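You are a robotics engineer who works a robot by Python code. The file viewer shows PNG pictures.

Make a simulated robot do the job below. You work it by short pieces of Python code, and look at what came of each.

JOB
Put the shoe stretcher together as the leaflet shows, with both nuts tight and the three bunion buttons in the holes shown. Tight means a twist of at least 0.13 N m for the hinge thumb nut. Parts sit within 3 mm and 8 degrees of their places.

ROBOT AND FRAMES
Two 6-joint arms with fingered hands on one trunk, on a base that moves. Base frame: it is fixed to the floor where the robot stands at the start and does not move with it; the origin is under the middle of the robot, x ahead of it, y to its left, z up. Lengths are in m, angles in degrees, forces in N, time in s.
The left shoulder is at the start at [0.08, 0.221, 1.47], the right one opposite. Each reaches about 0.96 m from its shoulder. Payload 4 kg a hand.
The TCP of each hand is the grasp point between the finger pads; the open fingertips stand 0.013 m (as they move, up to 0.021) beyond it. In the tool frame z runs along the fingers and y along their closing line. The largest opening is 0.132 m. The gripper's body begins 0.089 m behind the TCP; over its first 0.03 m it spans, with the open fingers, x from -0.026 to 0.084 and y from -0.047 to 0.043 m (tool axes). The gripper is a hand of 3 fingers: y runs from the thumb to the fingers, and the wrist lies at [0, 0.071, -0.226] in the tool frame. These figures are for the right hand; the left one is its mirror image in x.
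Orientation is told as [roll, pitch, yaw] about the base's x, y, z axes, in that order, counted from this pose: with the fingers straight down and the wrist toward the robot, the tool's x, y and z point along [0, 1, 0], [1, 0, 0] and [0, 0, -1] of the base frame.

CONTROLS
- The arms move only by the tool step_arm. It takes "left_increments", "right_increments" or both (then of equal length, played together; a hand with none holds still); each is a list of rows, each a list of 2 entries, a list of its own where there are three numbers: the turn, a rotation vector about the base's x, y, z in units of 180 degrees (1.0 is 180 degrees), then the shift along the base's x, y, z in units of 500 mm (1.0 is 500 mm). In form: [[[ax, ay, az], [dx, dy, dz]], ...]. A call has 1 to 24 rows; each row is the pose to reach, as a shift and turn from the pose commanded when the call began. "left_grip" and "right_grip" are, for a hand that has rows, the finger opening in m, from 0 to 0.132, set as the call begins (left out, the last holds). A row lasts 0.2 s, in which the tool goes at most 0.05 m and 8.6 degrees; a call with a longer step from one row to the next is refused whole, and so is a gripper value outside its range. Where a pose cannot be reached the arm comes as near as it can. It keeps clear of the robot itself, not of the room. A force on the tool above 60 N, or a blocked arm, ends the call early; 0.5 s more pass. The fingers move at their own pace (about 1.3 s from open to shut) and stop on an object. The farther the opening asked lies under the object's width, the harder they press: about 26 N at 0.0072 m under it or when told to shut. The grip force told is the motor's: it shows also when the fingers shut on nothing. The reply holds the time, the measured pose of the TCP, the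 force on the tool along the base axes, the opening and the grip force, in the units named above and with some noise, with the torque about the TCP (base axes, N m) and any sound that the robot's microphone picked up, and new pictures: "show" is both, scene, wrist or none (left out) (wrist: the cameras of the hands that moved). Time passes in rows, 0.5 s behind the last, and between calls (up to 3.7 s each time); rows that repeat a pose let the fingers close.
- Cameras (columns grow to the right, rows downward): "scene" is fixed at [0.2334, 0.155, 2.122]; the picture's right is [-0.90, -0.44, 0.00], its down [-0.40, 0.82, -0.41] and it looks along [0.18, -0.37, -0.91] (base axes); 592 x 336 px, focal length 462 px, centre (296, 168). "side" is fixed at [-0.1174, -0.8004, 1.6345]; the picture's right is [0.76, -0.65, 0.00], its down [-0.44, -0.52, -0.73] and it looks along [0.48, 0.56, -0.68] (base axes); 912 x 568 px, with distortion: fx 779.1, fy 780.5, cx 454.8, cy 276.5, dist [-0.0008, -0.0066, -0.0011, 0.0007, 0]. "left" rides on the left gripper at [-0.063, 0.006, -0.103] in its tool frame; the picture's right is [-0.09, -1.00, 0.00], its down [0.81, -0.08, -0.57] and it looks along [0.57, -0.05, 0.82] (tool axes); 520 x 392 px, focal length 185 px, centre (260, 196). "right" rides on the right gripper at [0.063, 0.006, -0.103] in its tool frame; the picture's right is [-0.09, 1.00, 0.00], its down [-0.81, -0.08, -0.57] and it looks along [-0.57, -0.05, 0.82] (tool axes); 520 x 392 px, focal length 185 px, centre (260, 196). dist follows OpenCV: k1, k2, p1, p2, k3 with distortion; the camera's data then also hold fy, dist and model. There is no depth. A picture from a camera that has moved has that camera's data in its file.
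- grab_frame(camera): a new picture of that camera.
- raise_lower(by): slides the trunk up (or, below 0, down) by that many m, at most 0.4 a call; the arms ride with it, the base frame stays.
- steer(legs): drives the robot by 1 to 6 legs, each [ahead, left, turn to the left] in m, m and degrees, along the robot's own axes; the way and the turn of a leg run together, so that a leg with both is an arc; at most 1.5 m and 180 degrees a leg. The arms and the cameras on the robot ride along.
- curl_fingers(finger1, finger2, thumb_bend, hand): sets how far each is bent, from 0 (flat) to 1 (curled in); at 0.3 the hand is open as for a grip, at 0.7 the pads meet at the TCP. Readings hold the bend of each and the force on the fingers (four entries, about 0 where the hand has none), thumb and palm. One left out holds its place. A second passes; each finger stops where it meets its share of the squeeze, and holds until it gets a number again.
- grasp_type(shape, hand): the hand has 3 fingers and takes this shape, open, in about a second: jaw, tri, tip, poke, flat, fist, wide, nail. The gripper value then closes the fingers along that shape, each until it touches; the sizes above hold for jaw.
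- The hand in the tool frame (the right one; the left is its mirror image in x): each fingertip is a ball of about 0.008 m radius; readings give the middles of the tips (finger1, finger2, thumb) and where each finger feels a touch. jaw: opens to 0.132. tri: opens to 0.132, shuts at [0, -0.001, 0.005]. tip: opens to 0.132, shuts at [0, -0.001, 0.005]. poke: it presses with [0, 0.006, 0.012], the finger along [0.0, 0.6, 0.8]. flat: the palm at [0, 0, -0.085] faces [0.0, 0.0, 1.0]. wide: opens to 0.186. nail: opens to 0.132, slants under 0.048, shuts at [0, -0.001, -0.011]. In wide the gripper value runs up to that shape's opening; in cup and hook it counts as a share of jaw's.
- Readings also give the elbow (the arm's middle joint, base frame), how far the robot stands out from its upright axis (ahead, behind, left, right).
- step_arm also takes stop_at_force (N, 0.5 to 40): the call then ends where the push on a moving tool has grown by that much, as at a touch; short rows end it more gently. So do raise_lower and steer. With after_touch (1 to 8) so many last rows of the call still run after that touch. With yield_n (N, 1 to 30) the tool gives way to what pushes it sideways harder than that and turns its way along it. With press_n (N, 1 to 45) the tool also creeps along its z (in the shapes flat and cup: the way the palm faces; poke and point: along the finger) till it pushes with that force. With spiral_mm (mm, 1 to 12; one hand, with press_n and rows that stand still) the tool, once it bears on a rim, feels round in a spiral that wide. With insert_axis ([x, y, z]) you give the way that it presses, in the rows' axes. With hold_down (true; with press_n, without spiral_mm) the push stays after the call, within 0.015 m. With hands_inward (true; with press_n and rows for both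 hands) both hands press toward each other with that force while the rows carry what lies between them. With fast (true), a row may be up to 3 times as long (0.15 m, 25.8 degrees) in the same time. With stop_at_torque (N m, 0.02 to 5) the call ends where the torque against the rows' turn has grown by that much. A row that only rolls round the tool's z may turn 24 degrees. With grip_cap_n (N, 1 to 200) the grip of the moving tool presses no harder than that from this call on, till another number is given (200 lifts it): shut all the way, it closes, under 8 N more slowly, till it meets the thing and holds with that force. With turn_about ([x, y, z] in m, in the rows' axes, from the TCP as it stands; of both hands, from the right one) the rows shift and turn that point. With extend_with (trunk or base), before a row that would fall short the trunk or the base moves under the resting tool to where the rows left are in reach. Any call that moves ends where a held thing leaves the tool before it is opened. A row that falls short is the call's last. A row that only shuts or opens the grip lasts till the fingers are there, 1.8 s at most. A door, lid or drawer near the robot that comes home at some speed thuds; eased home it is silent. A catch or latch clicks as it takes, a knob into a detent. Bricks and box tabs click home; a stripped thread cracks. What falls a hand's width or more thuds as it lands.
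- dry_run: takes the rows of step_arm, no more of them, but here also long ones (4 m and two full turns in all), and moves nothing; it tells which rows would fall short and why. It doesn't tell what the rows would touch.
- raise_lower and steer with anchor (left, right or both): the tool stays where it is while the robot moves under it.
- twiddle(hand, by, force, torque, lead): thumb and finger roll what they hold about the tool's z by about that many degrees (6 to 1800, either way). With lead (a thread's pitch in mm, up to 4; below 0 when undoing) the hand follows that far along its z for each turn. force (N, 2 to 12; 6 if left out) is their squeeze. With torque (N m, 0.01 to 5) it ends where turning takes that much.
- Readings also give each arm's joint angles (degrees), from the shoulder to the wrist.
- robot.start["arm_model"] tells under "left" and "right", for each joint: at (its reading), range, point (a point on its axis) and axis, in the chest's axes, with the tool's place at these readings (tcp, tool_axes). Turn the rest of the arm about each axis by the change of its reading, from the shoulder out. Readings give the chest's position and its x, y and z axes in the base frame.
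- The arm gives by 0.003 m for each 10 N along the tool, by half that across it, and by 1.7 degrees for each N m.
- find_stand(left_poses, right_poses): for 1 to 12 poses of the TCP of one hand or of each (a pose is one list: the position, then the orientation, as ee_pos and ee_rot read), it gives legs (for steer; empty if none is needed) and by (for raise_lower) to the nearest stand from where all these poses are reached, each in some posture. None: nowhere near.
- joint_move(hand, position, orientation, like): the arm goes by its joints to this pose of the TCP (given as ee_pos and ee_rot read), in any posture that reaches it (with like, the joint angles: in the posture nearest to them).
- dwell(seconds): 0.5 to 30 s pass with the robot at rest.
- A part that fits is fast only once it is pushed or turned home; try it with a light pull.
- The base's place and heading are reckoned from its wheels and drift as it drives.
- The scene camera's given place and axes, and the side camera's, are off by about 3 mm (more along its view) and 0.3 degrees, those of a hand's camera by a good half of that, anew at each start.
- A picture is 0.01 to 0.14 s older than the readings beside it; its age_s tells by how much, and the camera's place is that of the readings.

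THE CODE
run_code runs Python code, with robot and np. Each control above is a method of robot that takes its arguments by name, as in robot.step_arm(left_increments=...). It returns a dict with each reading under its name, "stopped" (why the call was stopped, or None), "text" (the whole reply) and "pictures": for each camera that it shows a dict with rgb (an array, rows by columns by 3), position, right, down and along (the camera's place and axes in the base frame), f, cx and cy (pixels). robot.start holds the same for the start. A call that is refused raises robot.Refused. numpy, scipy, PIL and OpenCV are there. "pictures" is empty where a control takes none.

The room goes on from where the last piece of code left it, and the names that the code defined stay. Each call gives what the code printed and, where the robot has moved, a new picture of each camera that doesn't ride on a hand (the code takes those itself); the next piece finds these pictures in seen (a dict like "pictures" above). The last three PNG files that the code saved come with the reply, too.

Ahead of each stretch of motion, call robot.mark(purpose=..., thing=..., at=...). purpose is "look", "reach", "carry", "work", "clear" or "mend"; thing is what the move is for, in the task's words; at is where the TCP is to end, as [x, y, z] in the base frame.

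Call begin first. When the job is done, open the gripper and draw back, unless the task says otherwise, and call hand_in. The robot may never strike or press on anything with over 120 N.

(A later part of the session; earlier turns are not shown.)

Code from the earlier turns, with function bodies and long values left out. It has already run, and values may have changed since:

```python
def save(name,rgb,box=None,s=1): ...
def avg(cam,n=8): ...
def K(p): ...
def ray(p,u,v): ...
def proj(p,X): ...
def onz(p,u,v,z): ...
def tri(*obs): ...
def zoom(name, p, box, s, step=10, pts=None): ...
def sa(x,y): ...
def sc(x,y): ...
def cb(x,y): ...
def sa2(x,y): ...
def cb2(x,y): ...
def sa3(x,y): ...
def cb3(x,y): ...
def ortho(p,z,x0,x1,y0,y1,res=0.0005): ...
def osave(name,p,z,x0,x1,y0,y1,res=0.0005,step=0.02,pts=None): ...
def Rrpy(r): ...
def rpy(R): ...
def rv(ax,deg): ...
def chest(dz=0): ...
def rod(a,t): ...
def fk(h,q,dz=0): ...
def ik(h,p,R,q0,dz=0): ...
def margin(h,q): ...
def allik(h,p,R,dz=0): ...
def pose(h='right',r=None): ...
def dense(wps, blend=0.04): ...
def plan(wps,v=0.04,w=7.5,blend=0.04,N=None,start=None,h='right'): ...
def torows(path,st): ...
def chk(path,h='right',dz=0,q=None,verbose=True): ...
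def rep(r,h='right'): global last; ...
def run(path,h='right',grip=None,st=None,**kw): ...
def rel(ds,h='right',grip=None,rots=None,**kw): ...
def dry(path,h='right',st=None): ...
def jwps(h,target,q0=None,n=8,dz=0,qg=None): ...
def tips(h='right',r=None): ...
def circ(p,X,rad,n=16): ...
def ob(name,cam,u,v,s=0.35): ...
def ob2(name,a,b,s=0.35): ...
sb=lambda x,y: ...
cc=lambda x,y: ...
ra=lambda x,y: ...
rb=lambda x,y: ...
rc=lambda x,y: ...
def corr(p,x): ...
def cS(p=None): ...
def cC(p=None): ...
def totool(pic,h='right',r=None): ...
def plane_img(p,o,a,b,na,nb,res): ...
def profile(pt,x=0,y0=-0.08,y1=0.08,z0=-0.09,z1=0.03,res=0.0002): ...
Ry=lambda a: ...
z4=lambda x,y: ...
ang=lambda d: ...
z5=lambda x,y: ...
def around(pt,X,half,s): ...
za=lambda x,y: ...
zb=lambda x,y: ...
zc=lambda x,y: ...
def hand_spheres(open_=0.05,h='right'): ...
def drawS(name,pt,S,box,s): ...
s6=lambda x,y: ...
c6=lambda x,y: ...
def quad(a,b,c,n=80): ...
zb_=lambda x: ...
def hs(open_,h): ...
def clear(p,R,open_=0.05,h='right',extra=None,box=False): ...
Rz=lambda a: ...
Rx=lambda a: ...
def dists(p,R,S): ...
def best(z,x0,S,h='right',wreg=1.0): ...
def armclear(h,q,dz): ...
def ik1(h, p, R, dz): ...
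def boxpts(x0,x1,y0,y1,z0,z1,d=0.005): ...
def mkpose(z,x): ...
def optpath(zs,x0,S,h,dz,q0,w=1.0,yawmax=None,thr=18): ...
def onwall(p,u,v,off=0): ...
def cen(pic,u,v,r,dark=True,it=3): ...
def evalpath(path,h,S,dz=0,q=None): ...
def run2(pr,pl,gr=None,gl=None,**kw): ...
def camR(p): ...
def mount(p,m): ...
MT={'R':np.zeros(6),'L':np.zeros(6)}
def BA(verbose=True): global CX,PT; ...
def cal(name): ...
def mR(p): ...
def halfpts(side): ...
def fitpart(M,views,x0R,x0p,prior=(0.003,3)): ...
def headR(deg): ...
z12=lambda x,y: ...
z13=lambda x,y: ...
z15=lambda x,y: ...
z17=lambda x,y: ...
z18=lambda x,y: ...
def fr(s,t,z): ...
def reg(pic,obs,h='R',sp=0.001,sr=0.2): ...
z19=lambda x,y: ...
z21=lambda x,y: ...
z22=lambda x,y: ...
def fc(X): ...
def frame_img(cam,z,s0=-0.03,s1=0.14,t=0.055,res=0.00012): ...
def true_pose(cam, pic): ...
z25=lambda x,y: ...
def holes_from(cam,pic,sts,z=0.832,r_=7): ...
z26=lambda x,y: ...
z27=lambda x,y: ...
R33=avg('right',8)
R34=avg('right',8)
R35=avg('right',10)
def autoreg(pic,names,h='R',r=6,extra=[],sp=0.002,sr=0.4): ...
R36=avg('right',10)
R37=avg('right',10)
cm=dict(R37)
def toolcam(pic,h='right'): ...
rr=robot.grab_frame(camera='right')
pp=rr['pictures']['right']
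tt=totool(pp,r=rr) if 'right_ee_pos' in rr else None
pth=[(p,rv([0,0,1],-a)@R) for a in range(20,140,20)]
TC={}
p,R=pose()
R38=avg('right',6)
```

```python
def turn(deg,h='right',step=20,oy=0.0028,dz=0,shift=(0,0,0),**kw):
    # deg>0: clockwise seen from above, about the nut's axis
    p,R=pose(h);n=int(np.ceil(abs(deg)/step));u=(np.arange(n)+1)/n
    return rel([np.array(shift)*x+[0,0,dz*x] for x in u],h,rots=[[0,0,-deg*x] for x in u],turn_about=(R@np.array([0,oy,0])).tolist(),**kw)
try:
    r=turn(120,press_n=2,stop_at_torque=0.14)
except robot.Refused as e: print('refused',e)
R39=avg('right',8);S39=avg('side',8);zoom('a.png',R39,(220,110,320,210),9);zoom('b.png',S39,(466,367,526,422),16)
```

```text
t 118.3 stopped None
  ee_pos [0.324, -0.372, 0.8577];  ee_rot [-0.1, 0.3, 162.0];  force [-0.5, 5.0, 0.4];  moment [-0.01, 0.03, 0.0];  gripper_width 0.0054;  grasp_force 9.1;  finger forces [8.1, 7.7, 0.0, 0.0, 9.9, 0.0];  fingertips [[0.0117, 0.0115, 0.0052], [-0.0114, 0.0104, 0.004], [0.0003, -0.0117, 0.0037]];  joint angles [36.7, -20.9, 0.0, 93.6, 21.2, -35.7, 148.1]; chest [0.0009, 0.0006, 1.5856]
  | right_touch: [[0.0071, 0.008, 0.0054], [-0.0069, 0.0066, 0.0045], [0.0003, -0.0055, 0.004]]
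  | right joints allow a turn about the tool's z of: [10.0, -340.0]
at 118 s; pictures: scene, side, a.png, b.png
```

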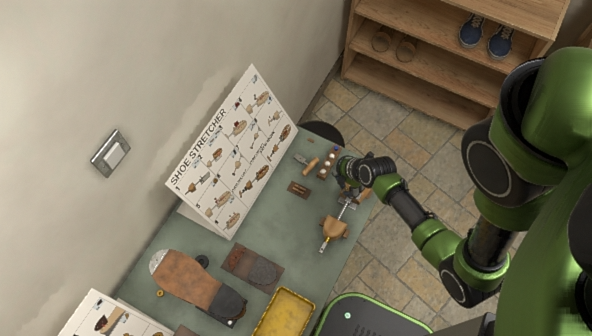

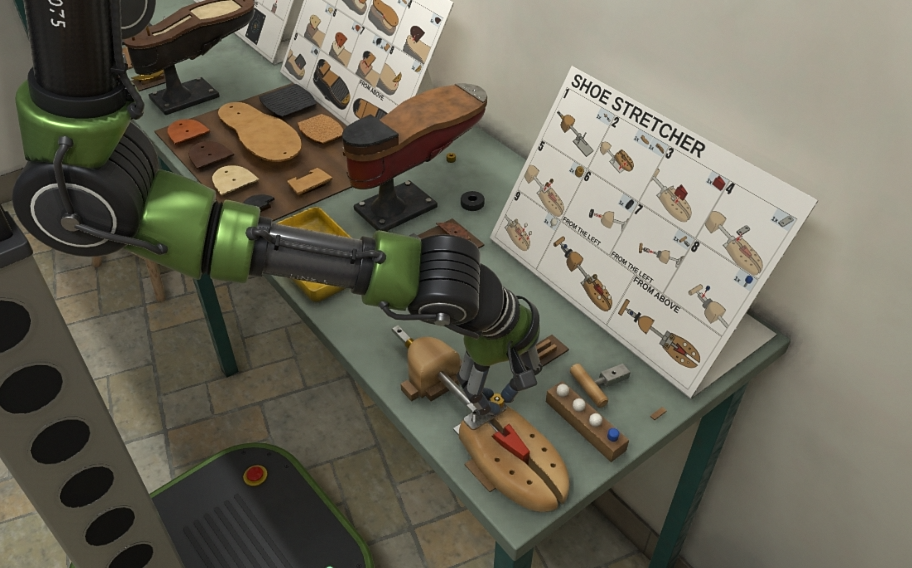

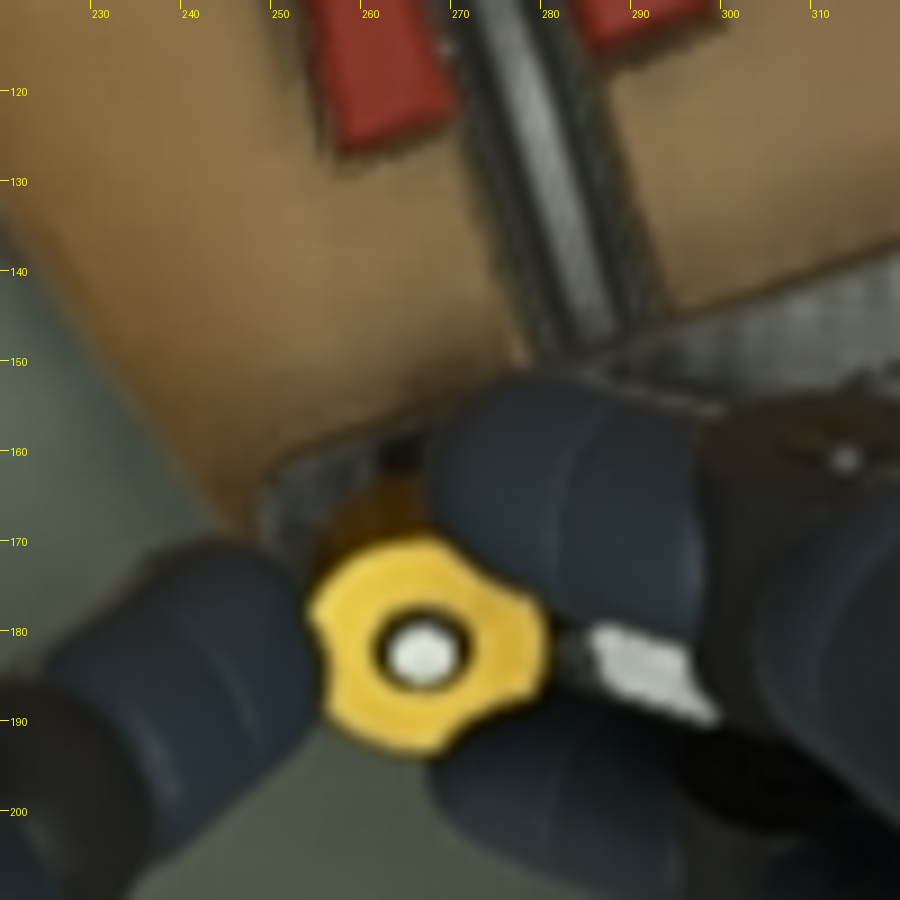

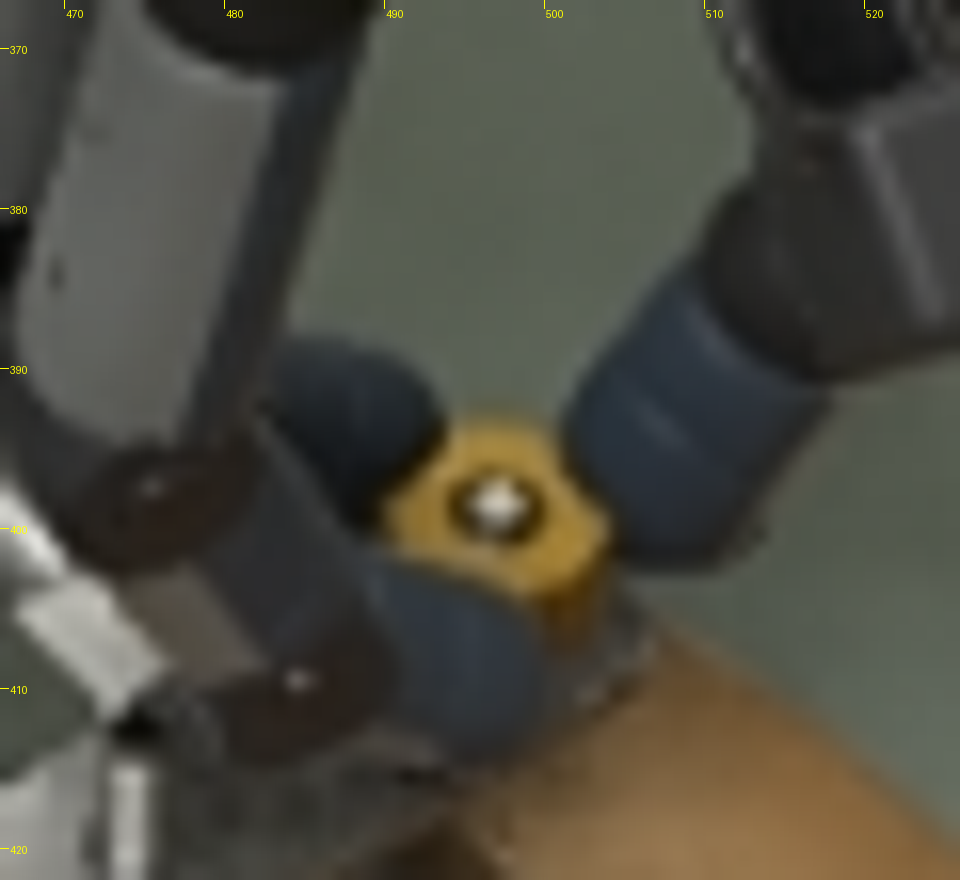

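```python
def windback(deg,h='right',oy=0.0028,lift=0.004,shift=(0,0,0),grip=0.014,step=23):
    p,R=pose(h);n=int(np.ceil((deg-18)/step))+2
    a=np.r_[6,np.linspace(6,deg-10,n-1)[1:],deg]
    z=np.minimum(1,np.minimum((np.arange(n))/2,(n-1-np.arange(n))/3))*lift
    return rel([np.array(shift)*x/deg+[0,0,zz] for x,zz in zip(a,z)],h,grip=grip,rots=[[0,0,x] for x in a],turn_about=(R@np.array([0,oy,0])).tolist())
p,R=pose()
pth=[(p,rv([0,0,1],a)@R) for a in range(20,350,20)];chk(pth)
try:
    r=windback(330,shift=(0,0.0004,0))
except robot.Refused as e: print('refused',e)
R40=avg('right',8);S40=avg('side',8);zoom('a.png',R40,(220,110,320,210),9);zoom('b.png',S40,(466,367,526,422),16)
```

```text
[ 0.324 -0.372  0.858] [  -0.    0. -178.] [ 41. -18.   0.  92.  37. -48. 118.] m 48 
[ 0.324 -0.372  0.858] [  -0.    0. -158.] [ 45. -16.   0.  89.  42. -63.  97.] m 50 
[ 0.324 -0.372  0.858] [  -0.    0. -138.] [ 46. -12.   0.  86.  42. -77.  81.] m 38 
[ 0.324 -0.372  0.858] [  -0.    0. -118.] [ 45.  -8.   0.  83.  38. -89.  67.] m 26 
[ 0.324 -0.372  0.858] [ -0.   0. -98.] [ 43.  -5.   0.  80.  32. -99.  53.] m 16 
[ 0.324 -0.372  0.858] [ -0.   0. -78.] [  40.   -2.    0.   77.   24. -107.   38.] m 8 
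[ 0.324 -0.372  0.858] [ -0.   0. -58.] [  37.   -0.    0.   75.   15. -112.   22.] m 3 
[ 0.324 -0.372  0.858] [ -0.   0. -38.] [  33.    1.    0.   74.    4. -115.    6.] m 0 
[ 0.324 -0.372  0.858] [ -0.   0. -18.] [  29.    0.    0.   74.   -8. -114.  -11.] m 1 
[ 0.324 -0.372  0.858] [-0.  0.  2.] [  25.   -1.    0.   75.  -18. -111.  -28.] m 4 
[ 0.324 -0.372  0.858] [-0.  0. 22.] [  22.   -3.    0.   78.  -28. -105.  -43.] m 10 
[ 0.324 -0.372  0.858] [-0.  0. 42.] [ 19.  -6.   0.  81. -35. -96. -58.] m 19 
[ 0.324 -0.372  0.858] [-0.  0. 62.] [ 17. -10.   0.  84. -40. -85. -72.] m 30 
[ 0.324 -0.372  0.858] [-0.  0. 82.] [ 17. -13.   0.  88. -42. -72. -87.] m 43 
[ 0.324 -0.372  0.858] [ -0.   0. 102.] [  19.  -17.    0.   90.  -41.  -57. -104.] m 49 
[ 0.324 -0.372  0.858] [ -0.   0. 122.] [  23.  -19.    0.   92.  -33.  -43. -127.] m 45 
[ 0.324 -0.372  0.858] [ -0.   0. 142.] [  29.  -21.    0.   93.  -10.  -33. -165.] m 7 
refused row 2 steps farther than a row can; nothing moved
at 118 s; pictures: scene, side, a.png, b.png
```

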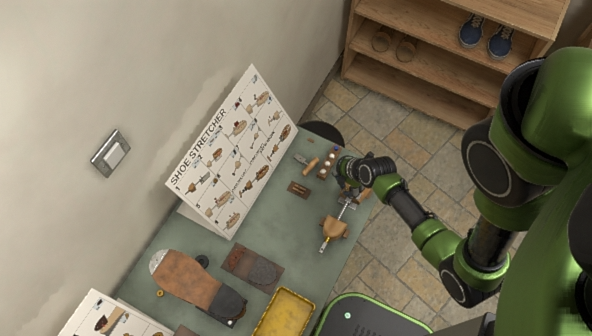

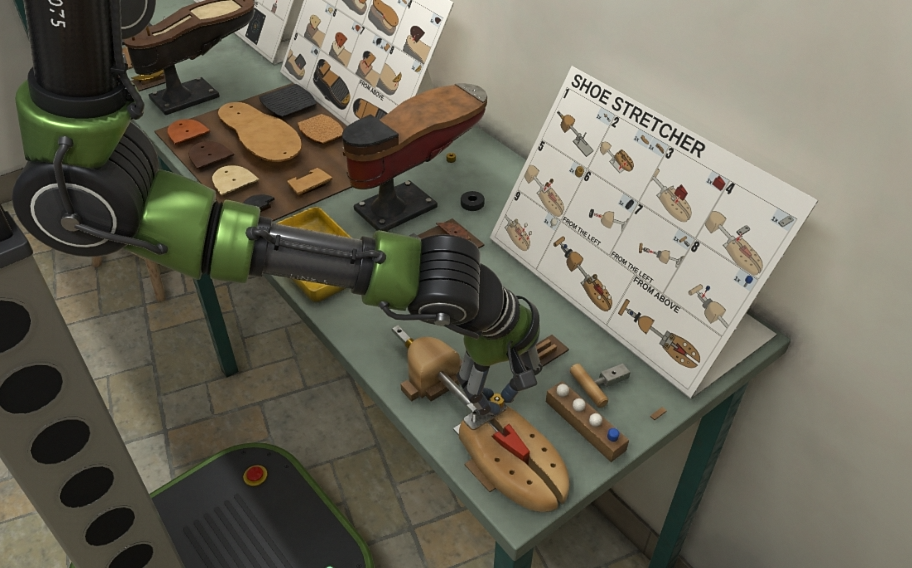

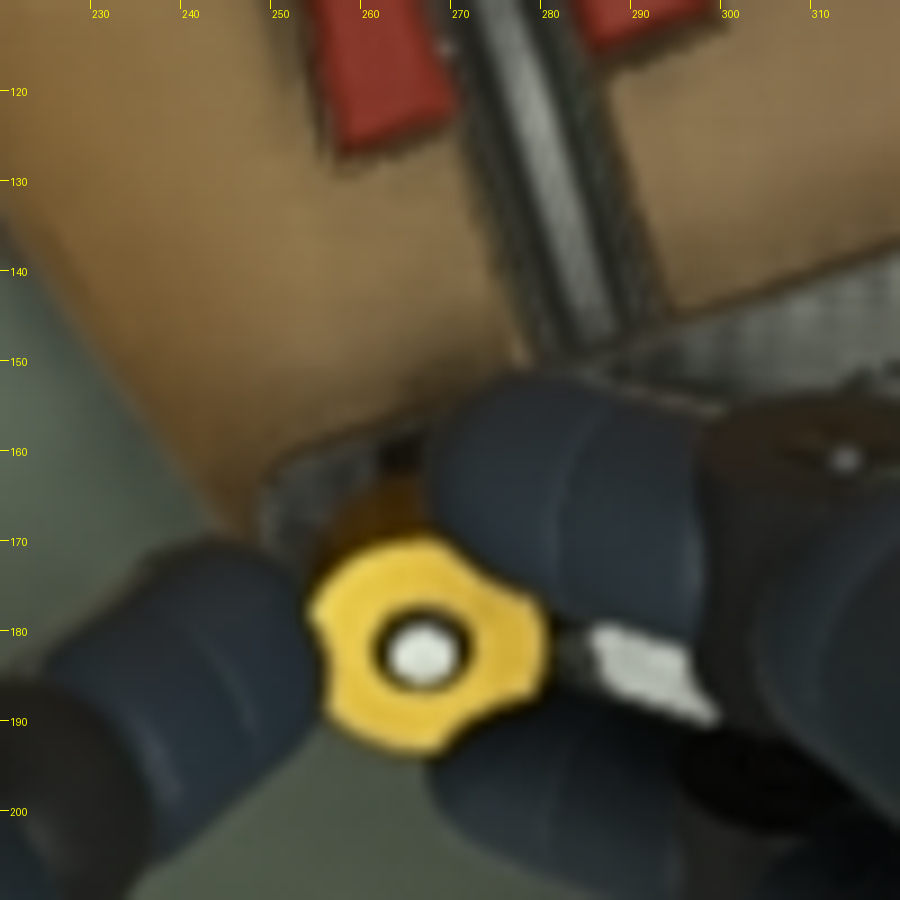

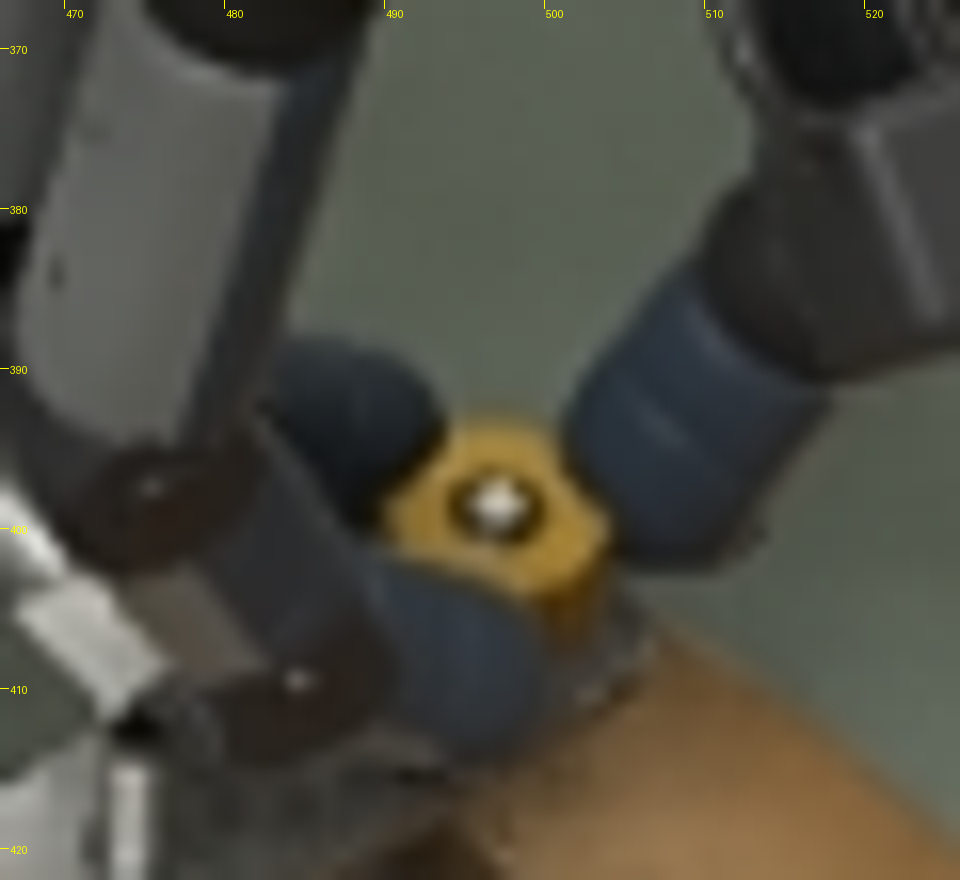

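```python
p,R=pose();c=p+R@[0,0.0028,0]
pth=[(c-rv([0,0,1],a)@R@[0,0.0028,0],rv([0,0,1],a)@R) for a in range(15,345,15)]
qs=chk(pth,verbose=False);print([round(margin('right',q),1) for q in qs]);print(dry(pth))
for nm,cc in(('F seat',np.r_[PT['studF'][:2],0.854]),('N',np.r_[PT['studN'][:2],0.859]),('N seat',np.r_[PT['studN'][:2],0.854])):
    pth=[(cc-rv([0,0,1],a)@R@[0,0.0028,0],rv([0,0,1],a)@R) for a in range(15,345,15)]
    qs=chk(pth,verbose=False);print(nm,[round(margin('right',q),1) for q in qs])
```

```text
[np.float64(46.9), np.float64(48.8), np.float64(48.7), np.float64(38.3), np.float64(28.9), np.float64(20.6), np.float64(13.6), np.float64(8.0), np.float64(3.8), np.float64(1.2), np.float64(0.2), np.float64(0.9), np.float64(3.2), np.float64(7.2), np.float64(12.6), np.float64(19.4), np.float64(27.4), np.float64(36.7), np.float64(47.0), np.float64(49.1), np.float64(47.1), np.float64(27.5)]
right hand would fall short: row 13, 14, 15, 16, 17, 18, 19, 20, 21, 22 (row 13: joint 6 at its end (1 is at the shoulder); short by 0.001 m and 153.0 degrees; another posture of the arm reaches the last pose; with extend_with the robot looks for a place from which the rows are in reach)
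F seat [np.float64(47.1), np.float64(49.0), np.float64(49.2), np.float64(38.8), np.float64(29.4), np.float64(21.2), np.float64(14.2), np.float64(8.6), np.float64(4.5), np.float64(1.9), np.float64(0.9), np.float64(1.6), np.float64(3.9), np.float64(7.8), np.float64(13.2), np.float64(19.9), np.float64(28.0), np.float64(37.2), np.float64(47.4), np.float64(49.3), np.float64(47.4), np.float64(27.8)]
N [np.float64(42.9), np.float64(45.0), np.float64(45.3), np.float64(35.0), np.float64(25.9), np.float64(18.0), np.float64(11.4), np.float64(6.1), np.float64(2.4), np.float64(0.2), np.float64(-0.3), np.float64(0.8), np.float64(3.6), np.float64(7.9), np.float64(13.6), np.float64(20.7), np.float64(29.1), np.float64(38.6), np.float64(46.4), np.float64(44.1), np.float64(42.3), np.float64(21.3)]
N seat [np.float64(43.3), np.float64(45.3), np.float64(45.9), np.float64(35.6), np.float64(26.6), np.float64(18.7), np.float64(12.1), np.float64(7.0), np.float64(3.2), np.float64(1.1), np.float64(0.6), np.float64(1.7), np.float64(4.4), np.float64(8.7), np.float64(14.4), np.float64(21.4), np.float64(29.7), np.float64(39.2), np.float64(46.7), np.float64(44.4), np.float64(42.6), np.float64(21.8)]
at 118 s; pictures: scene, side
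```

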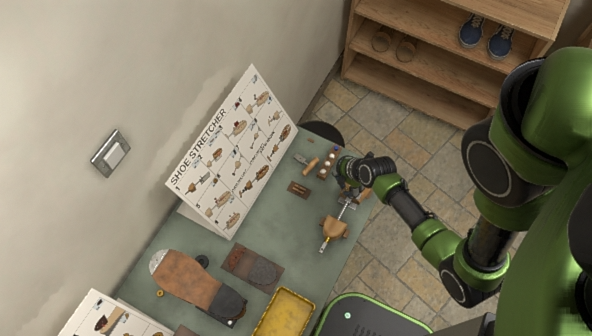

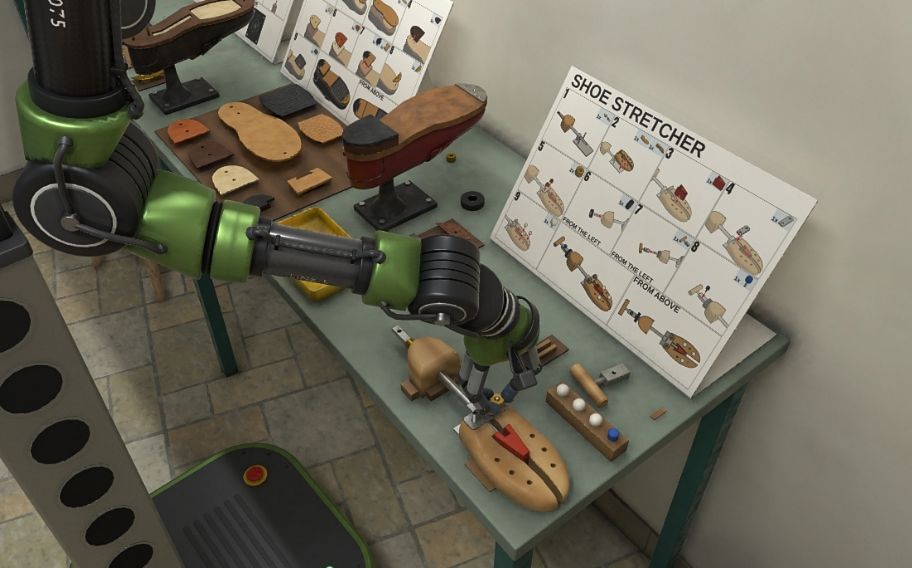

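```python
def rollrows(angs,h='right',oy=0.0028,dz=0):
    p,R=pose(h);o=R@[0,oy,0]
    return [[[0,0,a/180],((o-rv([0,0,1],a)@o+[0,0,dz])/0.5).tolist()] for a in angs]
for dz in(0,0.003,0.006):
    print(dz,robot.dry_run(right_increments=rollrows(np.arange(15,345,15),dz=dz))['text'].split('\n')[0])
```

```text
0 every row is in reach
0.003 every row is in reach
0.006 right hand would fall short: row 11 (row 11: joint 5 at its end (1 is at the shoulder); short by 0.002 m and 8.0 degrees; another posture of the arm reaches the last pose; with extend_with the robot looks for a place from which the rows are in reach)
at 118 s; pictures: scene, side
```

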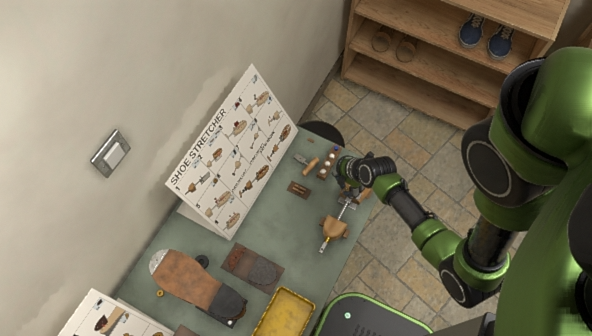

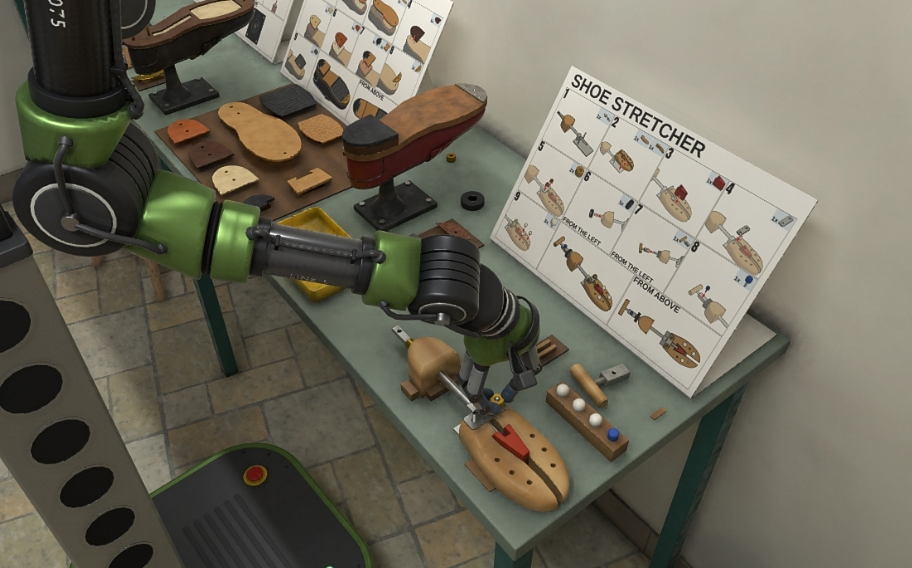

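```python
try:
    r=windback(325,shift=(0,0.0004,0),lift=0,grip=0.0135)
except robot.Refused as e: print('refused',e)
R40=avg('right',8);S40=avg('side',8);zoom('a.png',R40,(220,110,320,210),9);zoom('b.png',S40,(466,367,526,422),16)
```

```text
t 122.9 stopped None
  ee_pos [0.3231, -0.3747, 0.8573];  ee_rot [0.9, 0.2, 127.3];  force [0.4, 0.6, -0.1];  moment [0.02, 0.01, 0.0];  gripper_width 0.0147;  grasp_force 0.0;  finger forces [0.2, 0.6, 0.0, 0.0, 0.0, 0.1];  fingertips [[0.0123, 0.0166, 0.0048], [-0.0119, 0.0146, 0.0047], [-0.0004, -0.016, 0.0041]];  joint angles [25.6, -20.2, 0.0, 93.1, -28.4, -39.7, -136.4]; chest [0.0023, 0.0003, 1.5853]
  | right_touch: [-, [-0.0052, 0.0099, 0.005], -]
  | right joints allow a turn about the tool's z of: [330.0, -10.0]
at 123 s; pictures: scene, side, a.png, b.png
```

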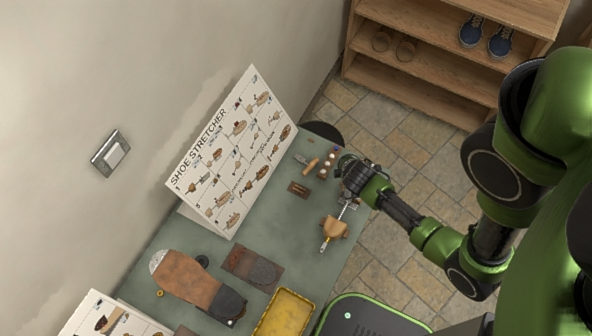

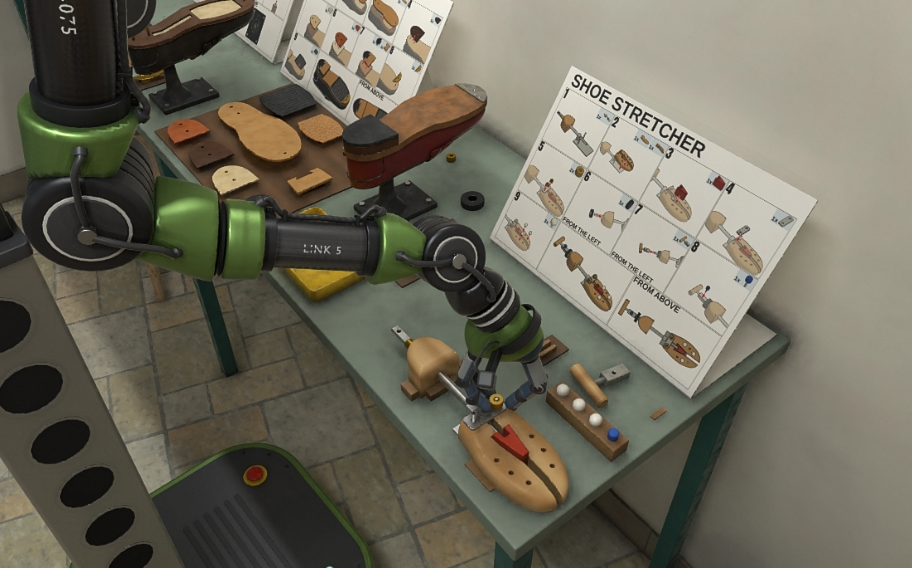

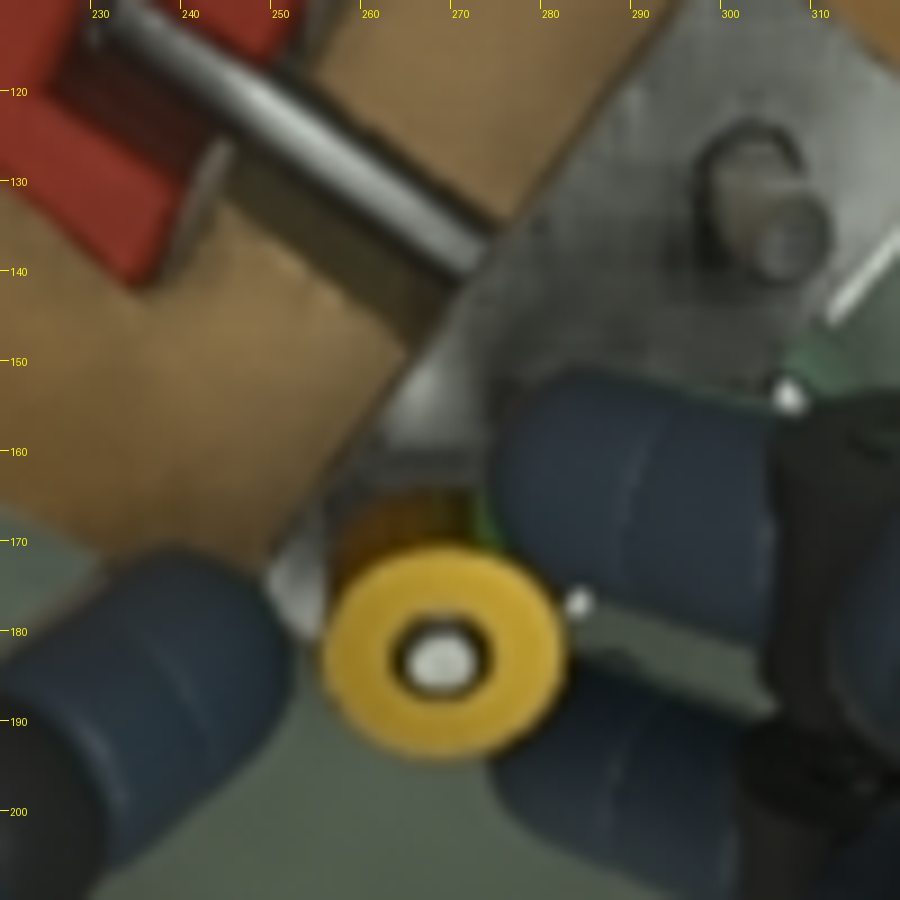

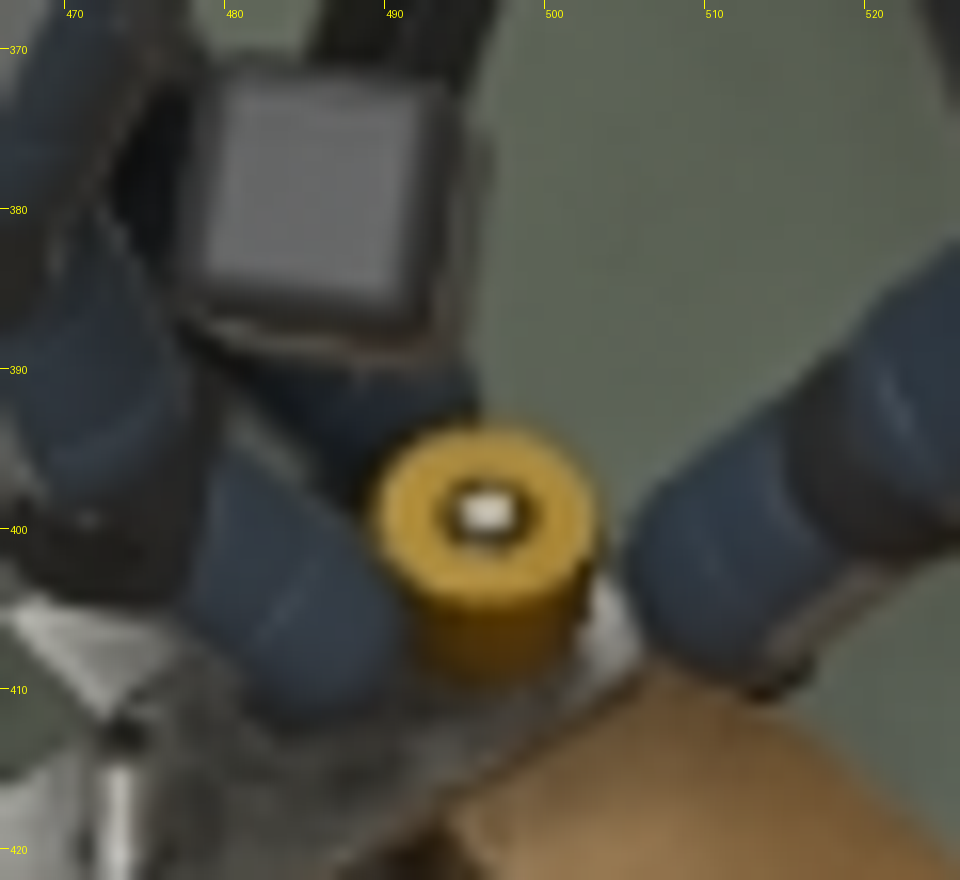

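```python
def stroke(deg,h='right',step=18,oy=0.0028,shift=(0,0,0),cap=9,tq=0.14,press=2,**kw):
    p,R=pose(h);n=int(np.ceil((deg-16)/step))
    a=np.r_[0,0,np.linspace(8,deg-8,n+1),deg]
    return rel([np.array(shift)]*len(a),h,grip=0.0,grip_cap_n=cap,rots=[[0,0,-x] for x in a],turn_about=(R@np.array([0,oy,0])).tolist(),press_n=press,stop_at_torque=tq,**kw)
p,R=pose()
try:
    r=stroke(325,shift=R@[-0.0008,0.0013,0])
except robot.Refused as e: print('refused',e)
R41=avg('right',8);S41=avg('side',8);zoom('a.png',R41,(220,110,320,210),9);zoom('b.png',S41,(466,367,526,422),16)
```

```text
t 127.9 stopped None
  ee_pos [0.3224, -0.3725, 0.8551];  ee_rot [0.6, -0.1, 162.4];  force [-1.6, -2.6, 5.2];  moment [-0.04, 0.09, 0.04];  gripper_width 0.0118;  grasp_force 9.0;  finger forces [10.6, 7.0, 0.0, 0.0, 6.5, 0.0];  fingertips [[0.0121, 0.0102, 0.0045], [-0.0117, 0.0119, 0.004], [0.0003, -0.0126, 0.0031]];  joint angles [36.1, -20.8, 0.0, 93.2, 19.9, -35.4, 148.9]; chest [0.0014, -0.0009, 1.5848]
  | right_touch: [[0.0073, 0.008, 0.0074], [-0.0071, 0.0093, 0.0067], [-0.0006, -0.006, 0.0034]]
  | right joints allow a turn about the tool's z of: [10.0, -340.0]
at 128 s; pictures: scene, side, a.png, b.png
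```

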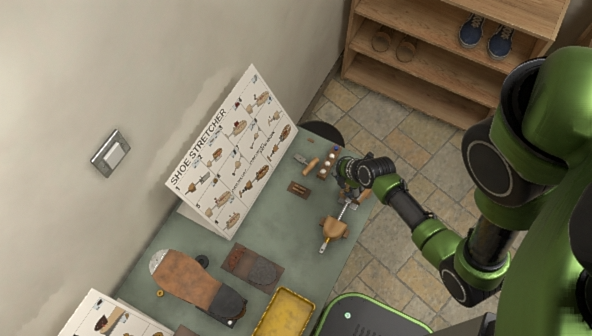

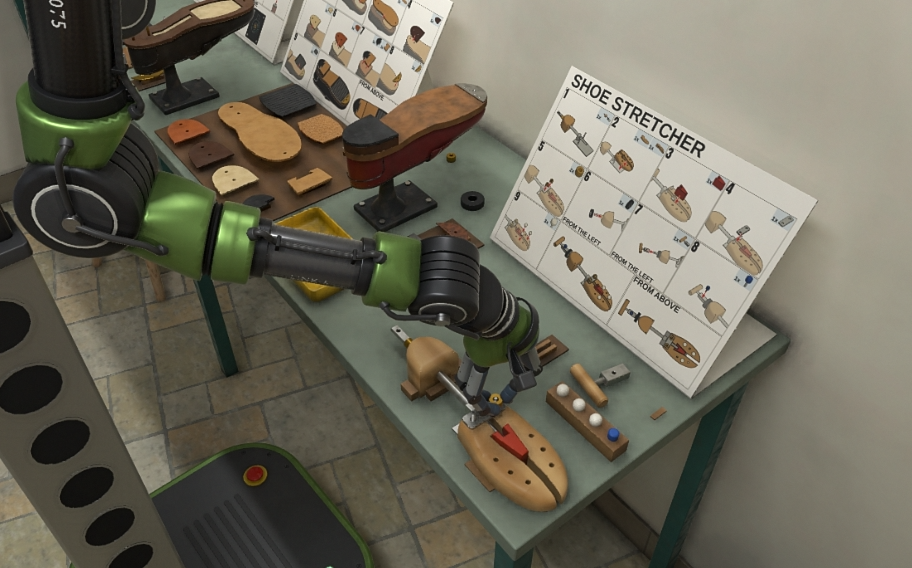

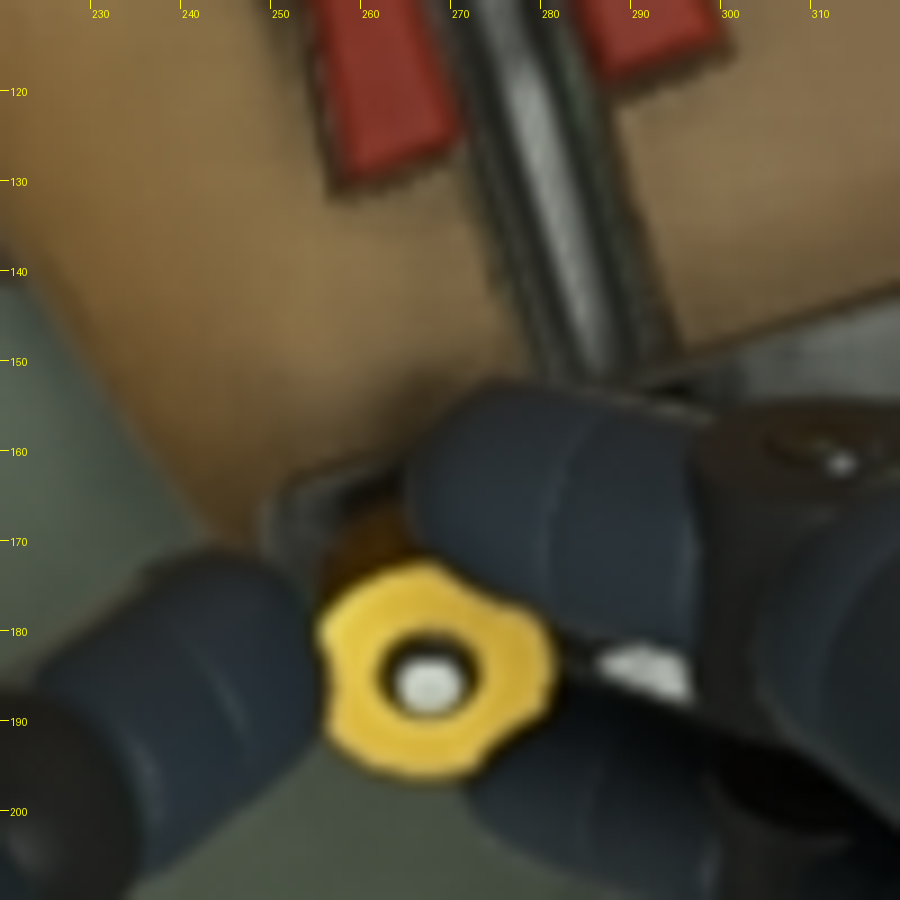

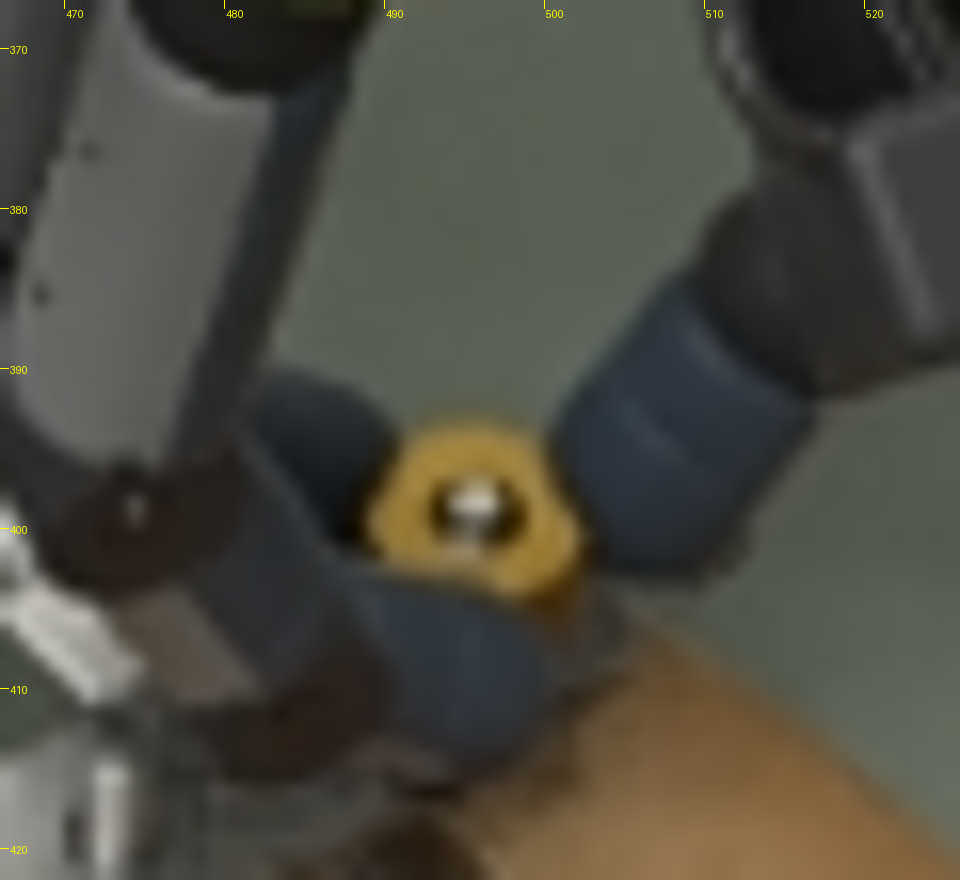

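```python
def windback(deg,h='right',oy=0.0028,oy2=0.0012,shift=(0,0,0),grip=0.018,step=16):
    # open, centre the open tips round the nut, roll anticlockwise about its axis
    p,R=pose(h);n=int(np.ceil((deg-14)/step))
    a=np.r_[0,np.linspace(7,deg-7,n+1),deg]
    s=np.array(shift)+R@[0,oy-oy2,0]
    return rel([s]*len(a),h,grip=grip,rots=[[0,0,x] for x in a],turn_about=(R@np.array([0,oy2,0])).tolist())
def stroke(deg,h='right',step=16,oy=0.0028,oy2=0.0012,shift=(0,0,0),cap=9,tq=0.14,**kw):
    p,R=pose(h);n=int(np.ceil((deg-14)/step))
    a=np.r_[0,0,np.linspace(7,deg-7,n+1),deg]
    s=np.array(shift)+R@[0,oy2-oy,0]
    return rel([s]*len(a),h,grip=0.0,grip_cap_n=cap,rots=[[0,0,-x] for x in a],turn_about=(R@np.array([0,oy,0])).tolist(),stop_at_torque=tq,**kw)
r=windback(325,shift=(-0.0002,-0.0006,0.002))
R42=avg('right',8);S42=avg('side',8);zoom('a.png',R42,(220,110,320,210),9);zoom('b.png',S42,(466,367,526,422),16)
```

```text
t 133.1 stopped None
  ee_pos [0.3223, -0.3716, 0.8557];  ee_rot [0.3, 0.1, 127.4];  force [0.1, -0.9, 0.3];  moment [0.0, 0.0, 0.01];  gripper_width 0.0173;  grasp_force 0.1;  finger forces [0.0, 0.1, 0.0, 0.0, 1.0, 0.1];  fingertips [[0.012, 0.0143, 0.0049], [-0.0123, 0.0135, 0.004], [0.0001, -0.0148, 0.0026]];  joint angles [25.4, -20.5, 0.0, 93.2, -28.2, -39.3, -136.2]; chest [0.002, 0.0002, 1.5839]
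  | right_touch: [-, -, [-0.0012, -0.0068, 0.0031]]
  | right joints allow a turn about the tool's z of: [330.0, -10.0]
at 133 s; pictures: scene, side, a.png, b.png
```

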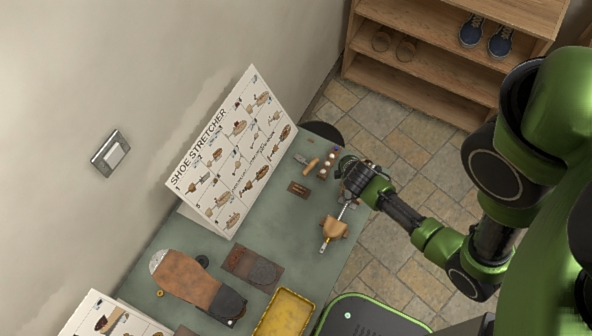

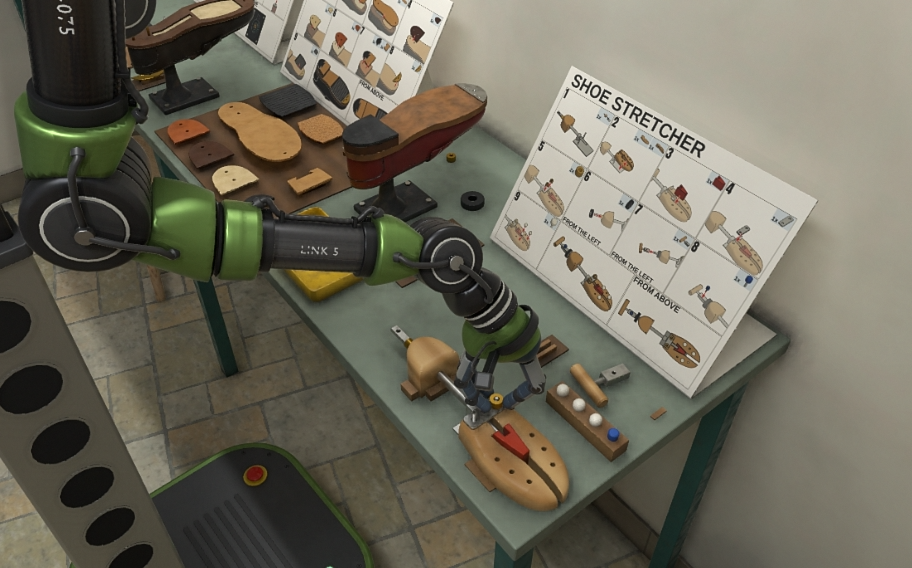

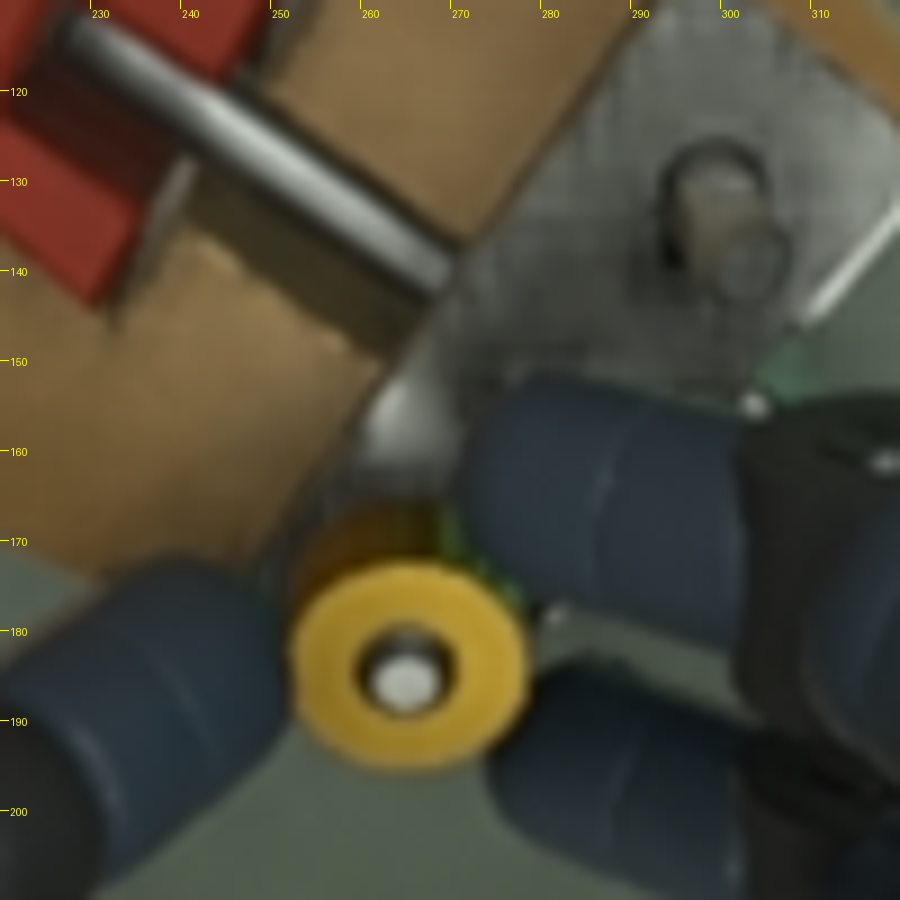

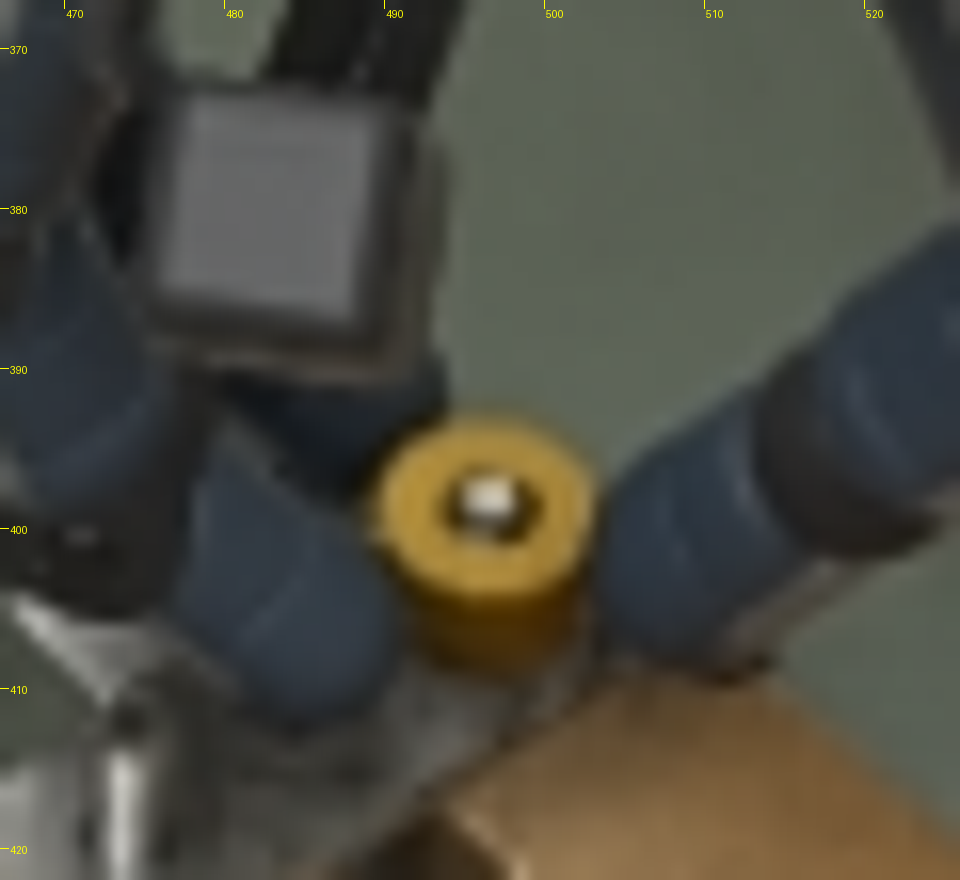

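```python
r=stroke(325,oy2=0.0018,shift=(0,0,0.001))
R43=avg('right',8);S43=avg('side',8);zoom('a.png',R43,(220,110,320,210),9);zoom('b.png',S43,(466,367,526,422),16)
```

```text
t 138.5 stopped None
  ee_pos [0.3208, -0.3704, 0.8563];  ee_rot [0.4, 0.3, 162.2];  force [-3.0, 2.7, 0.6];  moment [0.03, 0.0, 0.02];  gripper_width 0.0074;  grasp_force 9.1;  finger forces [4.4, 7.5, 0.1, 0.1, 4.1, 0.0];  fingertips [[0.0122, 0.0078, 0.005], [-0.0112, 0.0103, 0.006], [-0.0006, -0.0143, 0.0031]];  joint angles [36.4, -21.2, 0.0, 93.7, 20.5, -35.4, 148.5]; chest [0.0013, 0.0001, 1.5839]
  | right_touch: [[0.0057, 0.0055, 0.0051], [-0.0073, 0.0069, 0.0062], [-0.0003, -0.0068, 0.0043]]
  | right joints allow a turn about the tool's z of: [10.0, -340.0]
at 138 s; pictures: scene, side, a.png, b.png
```

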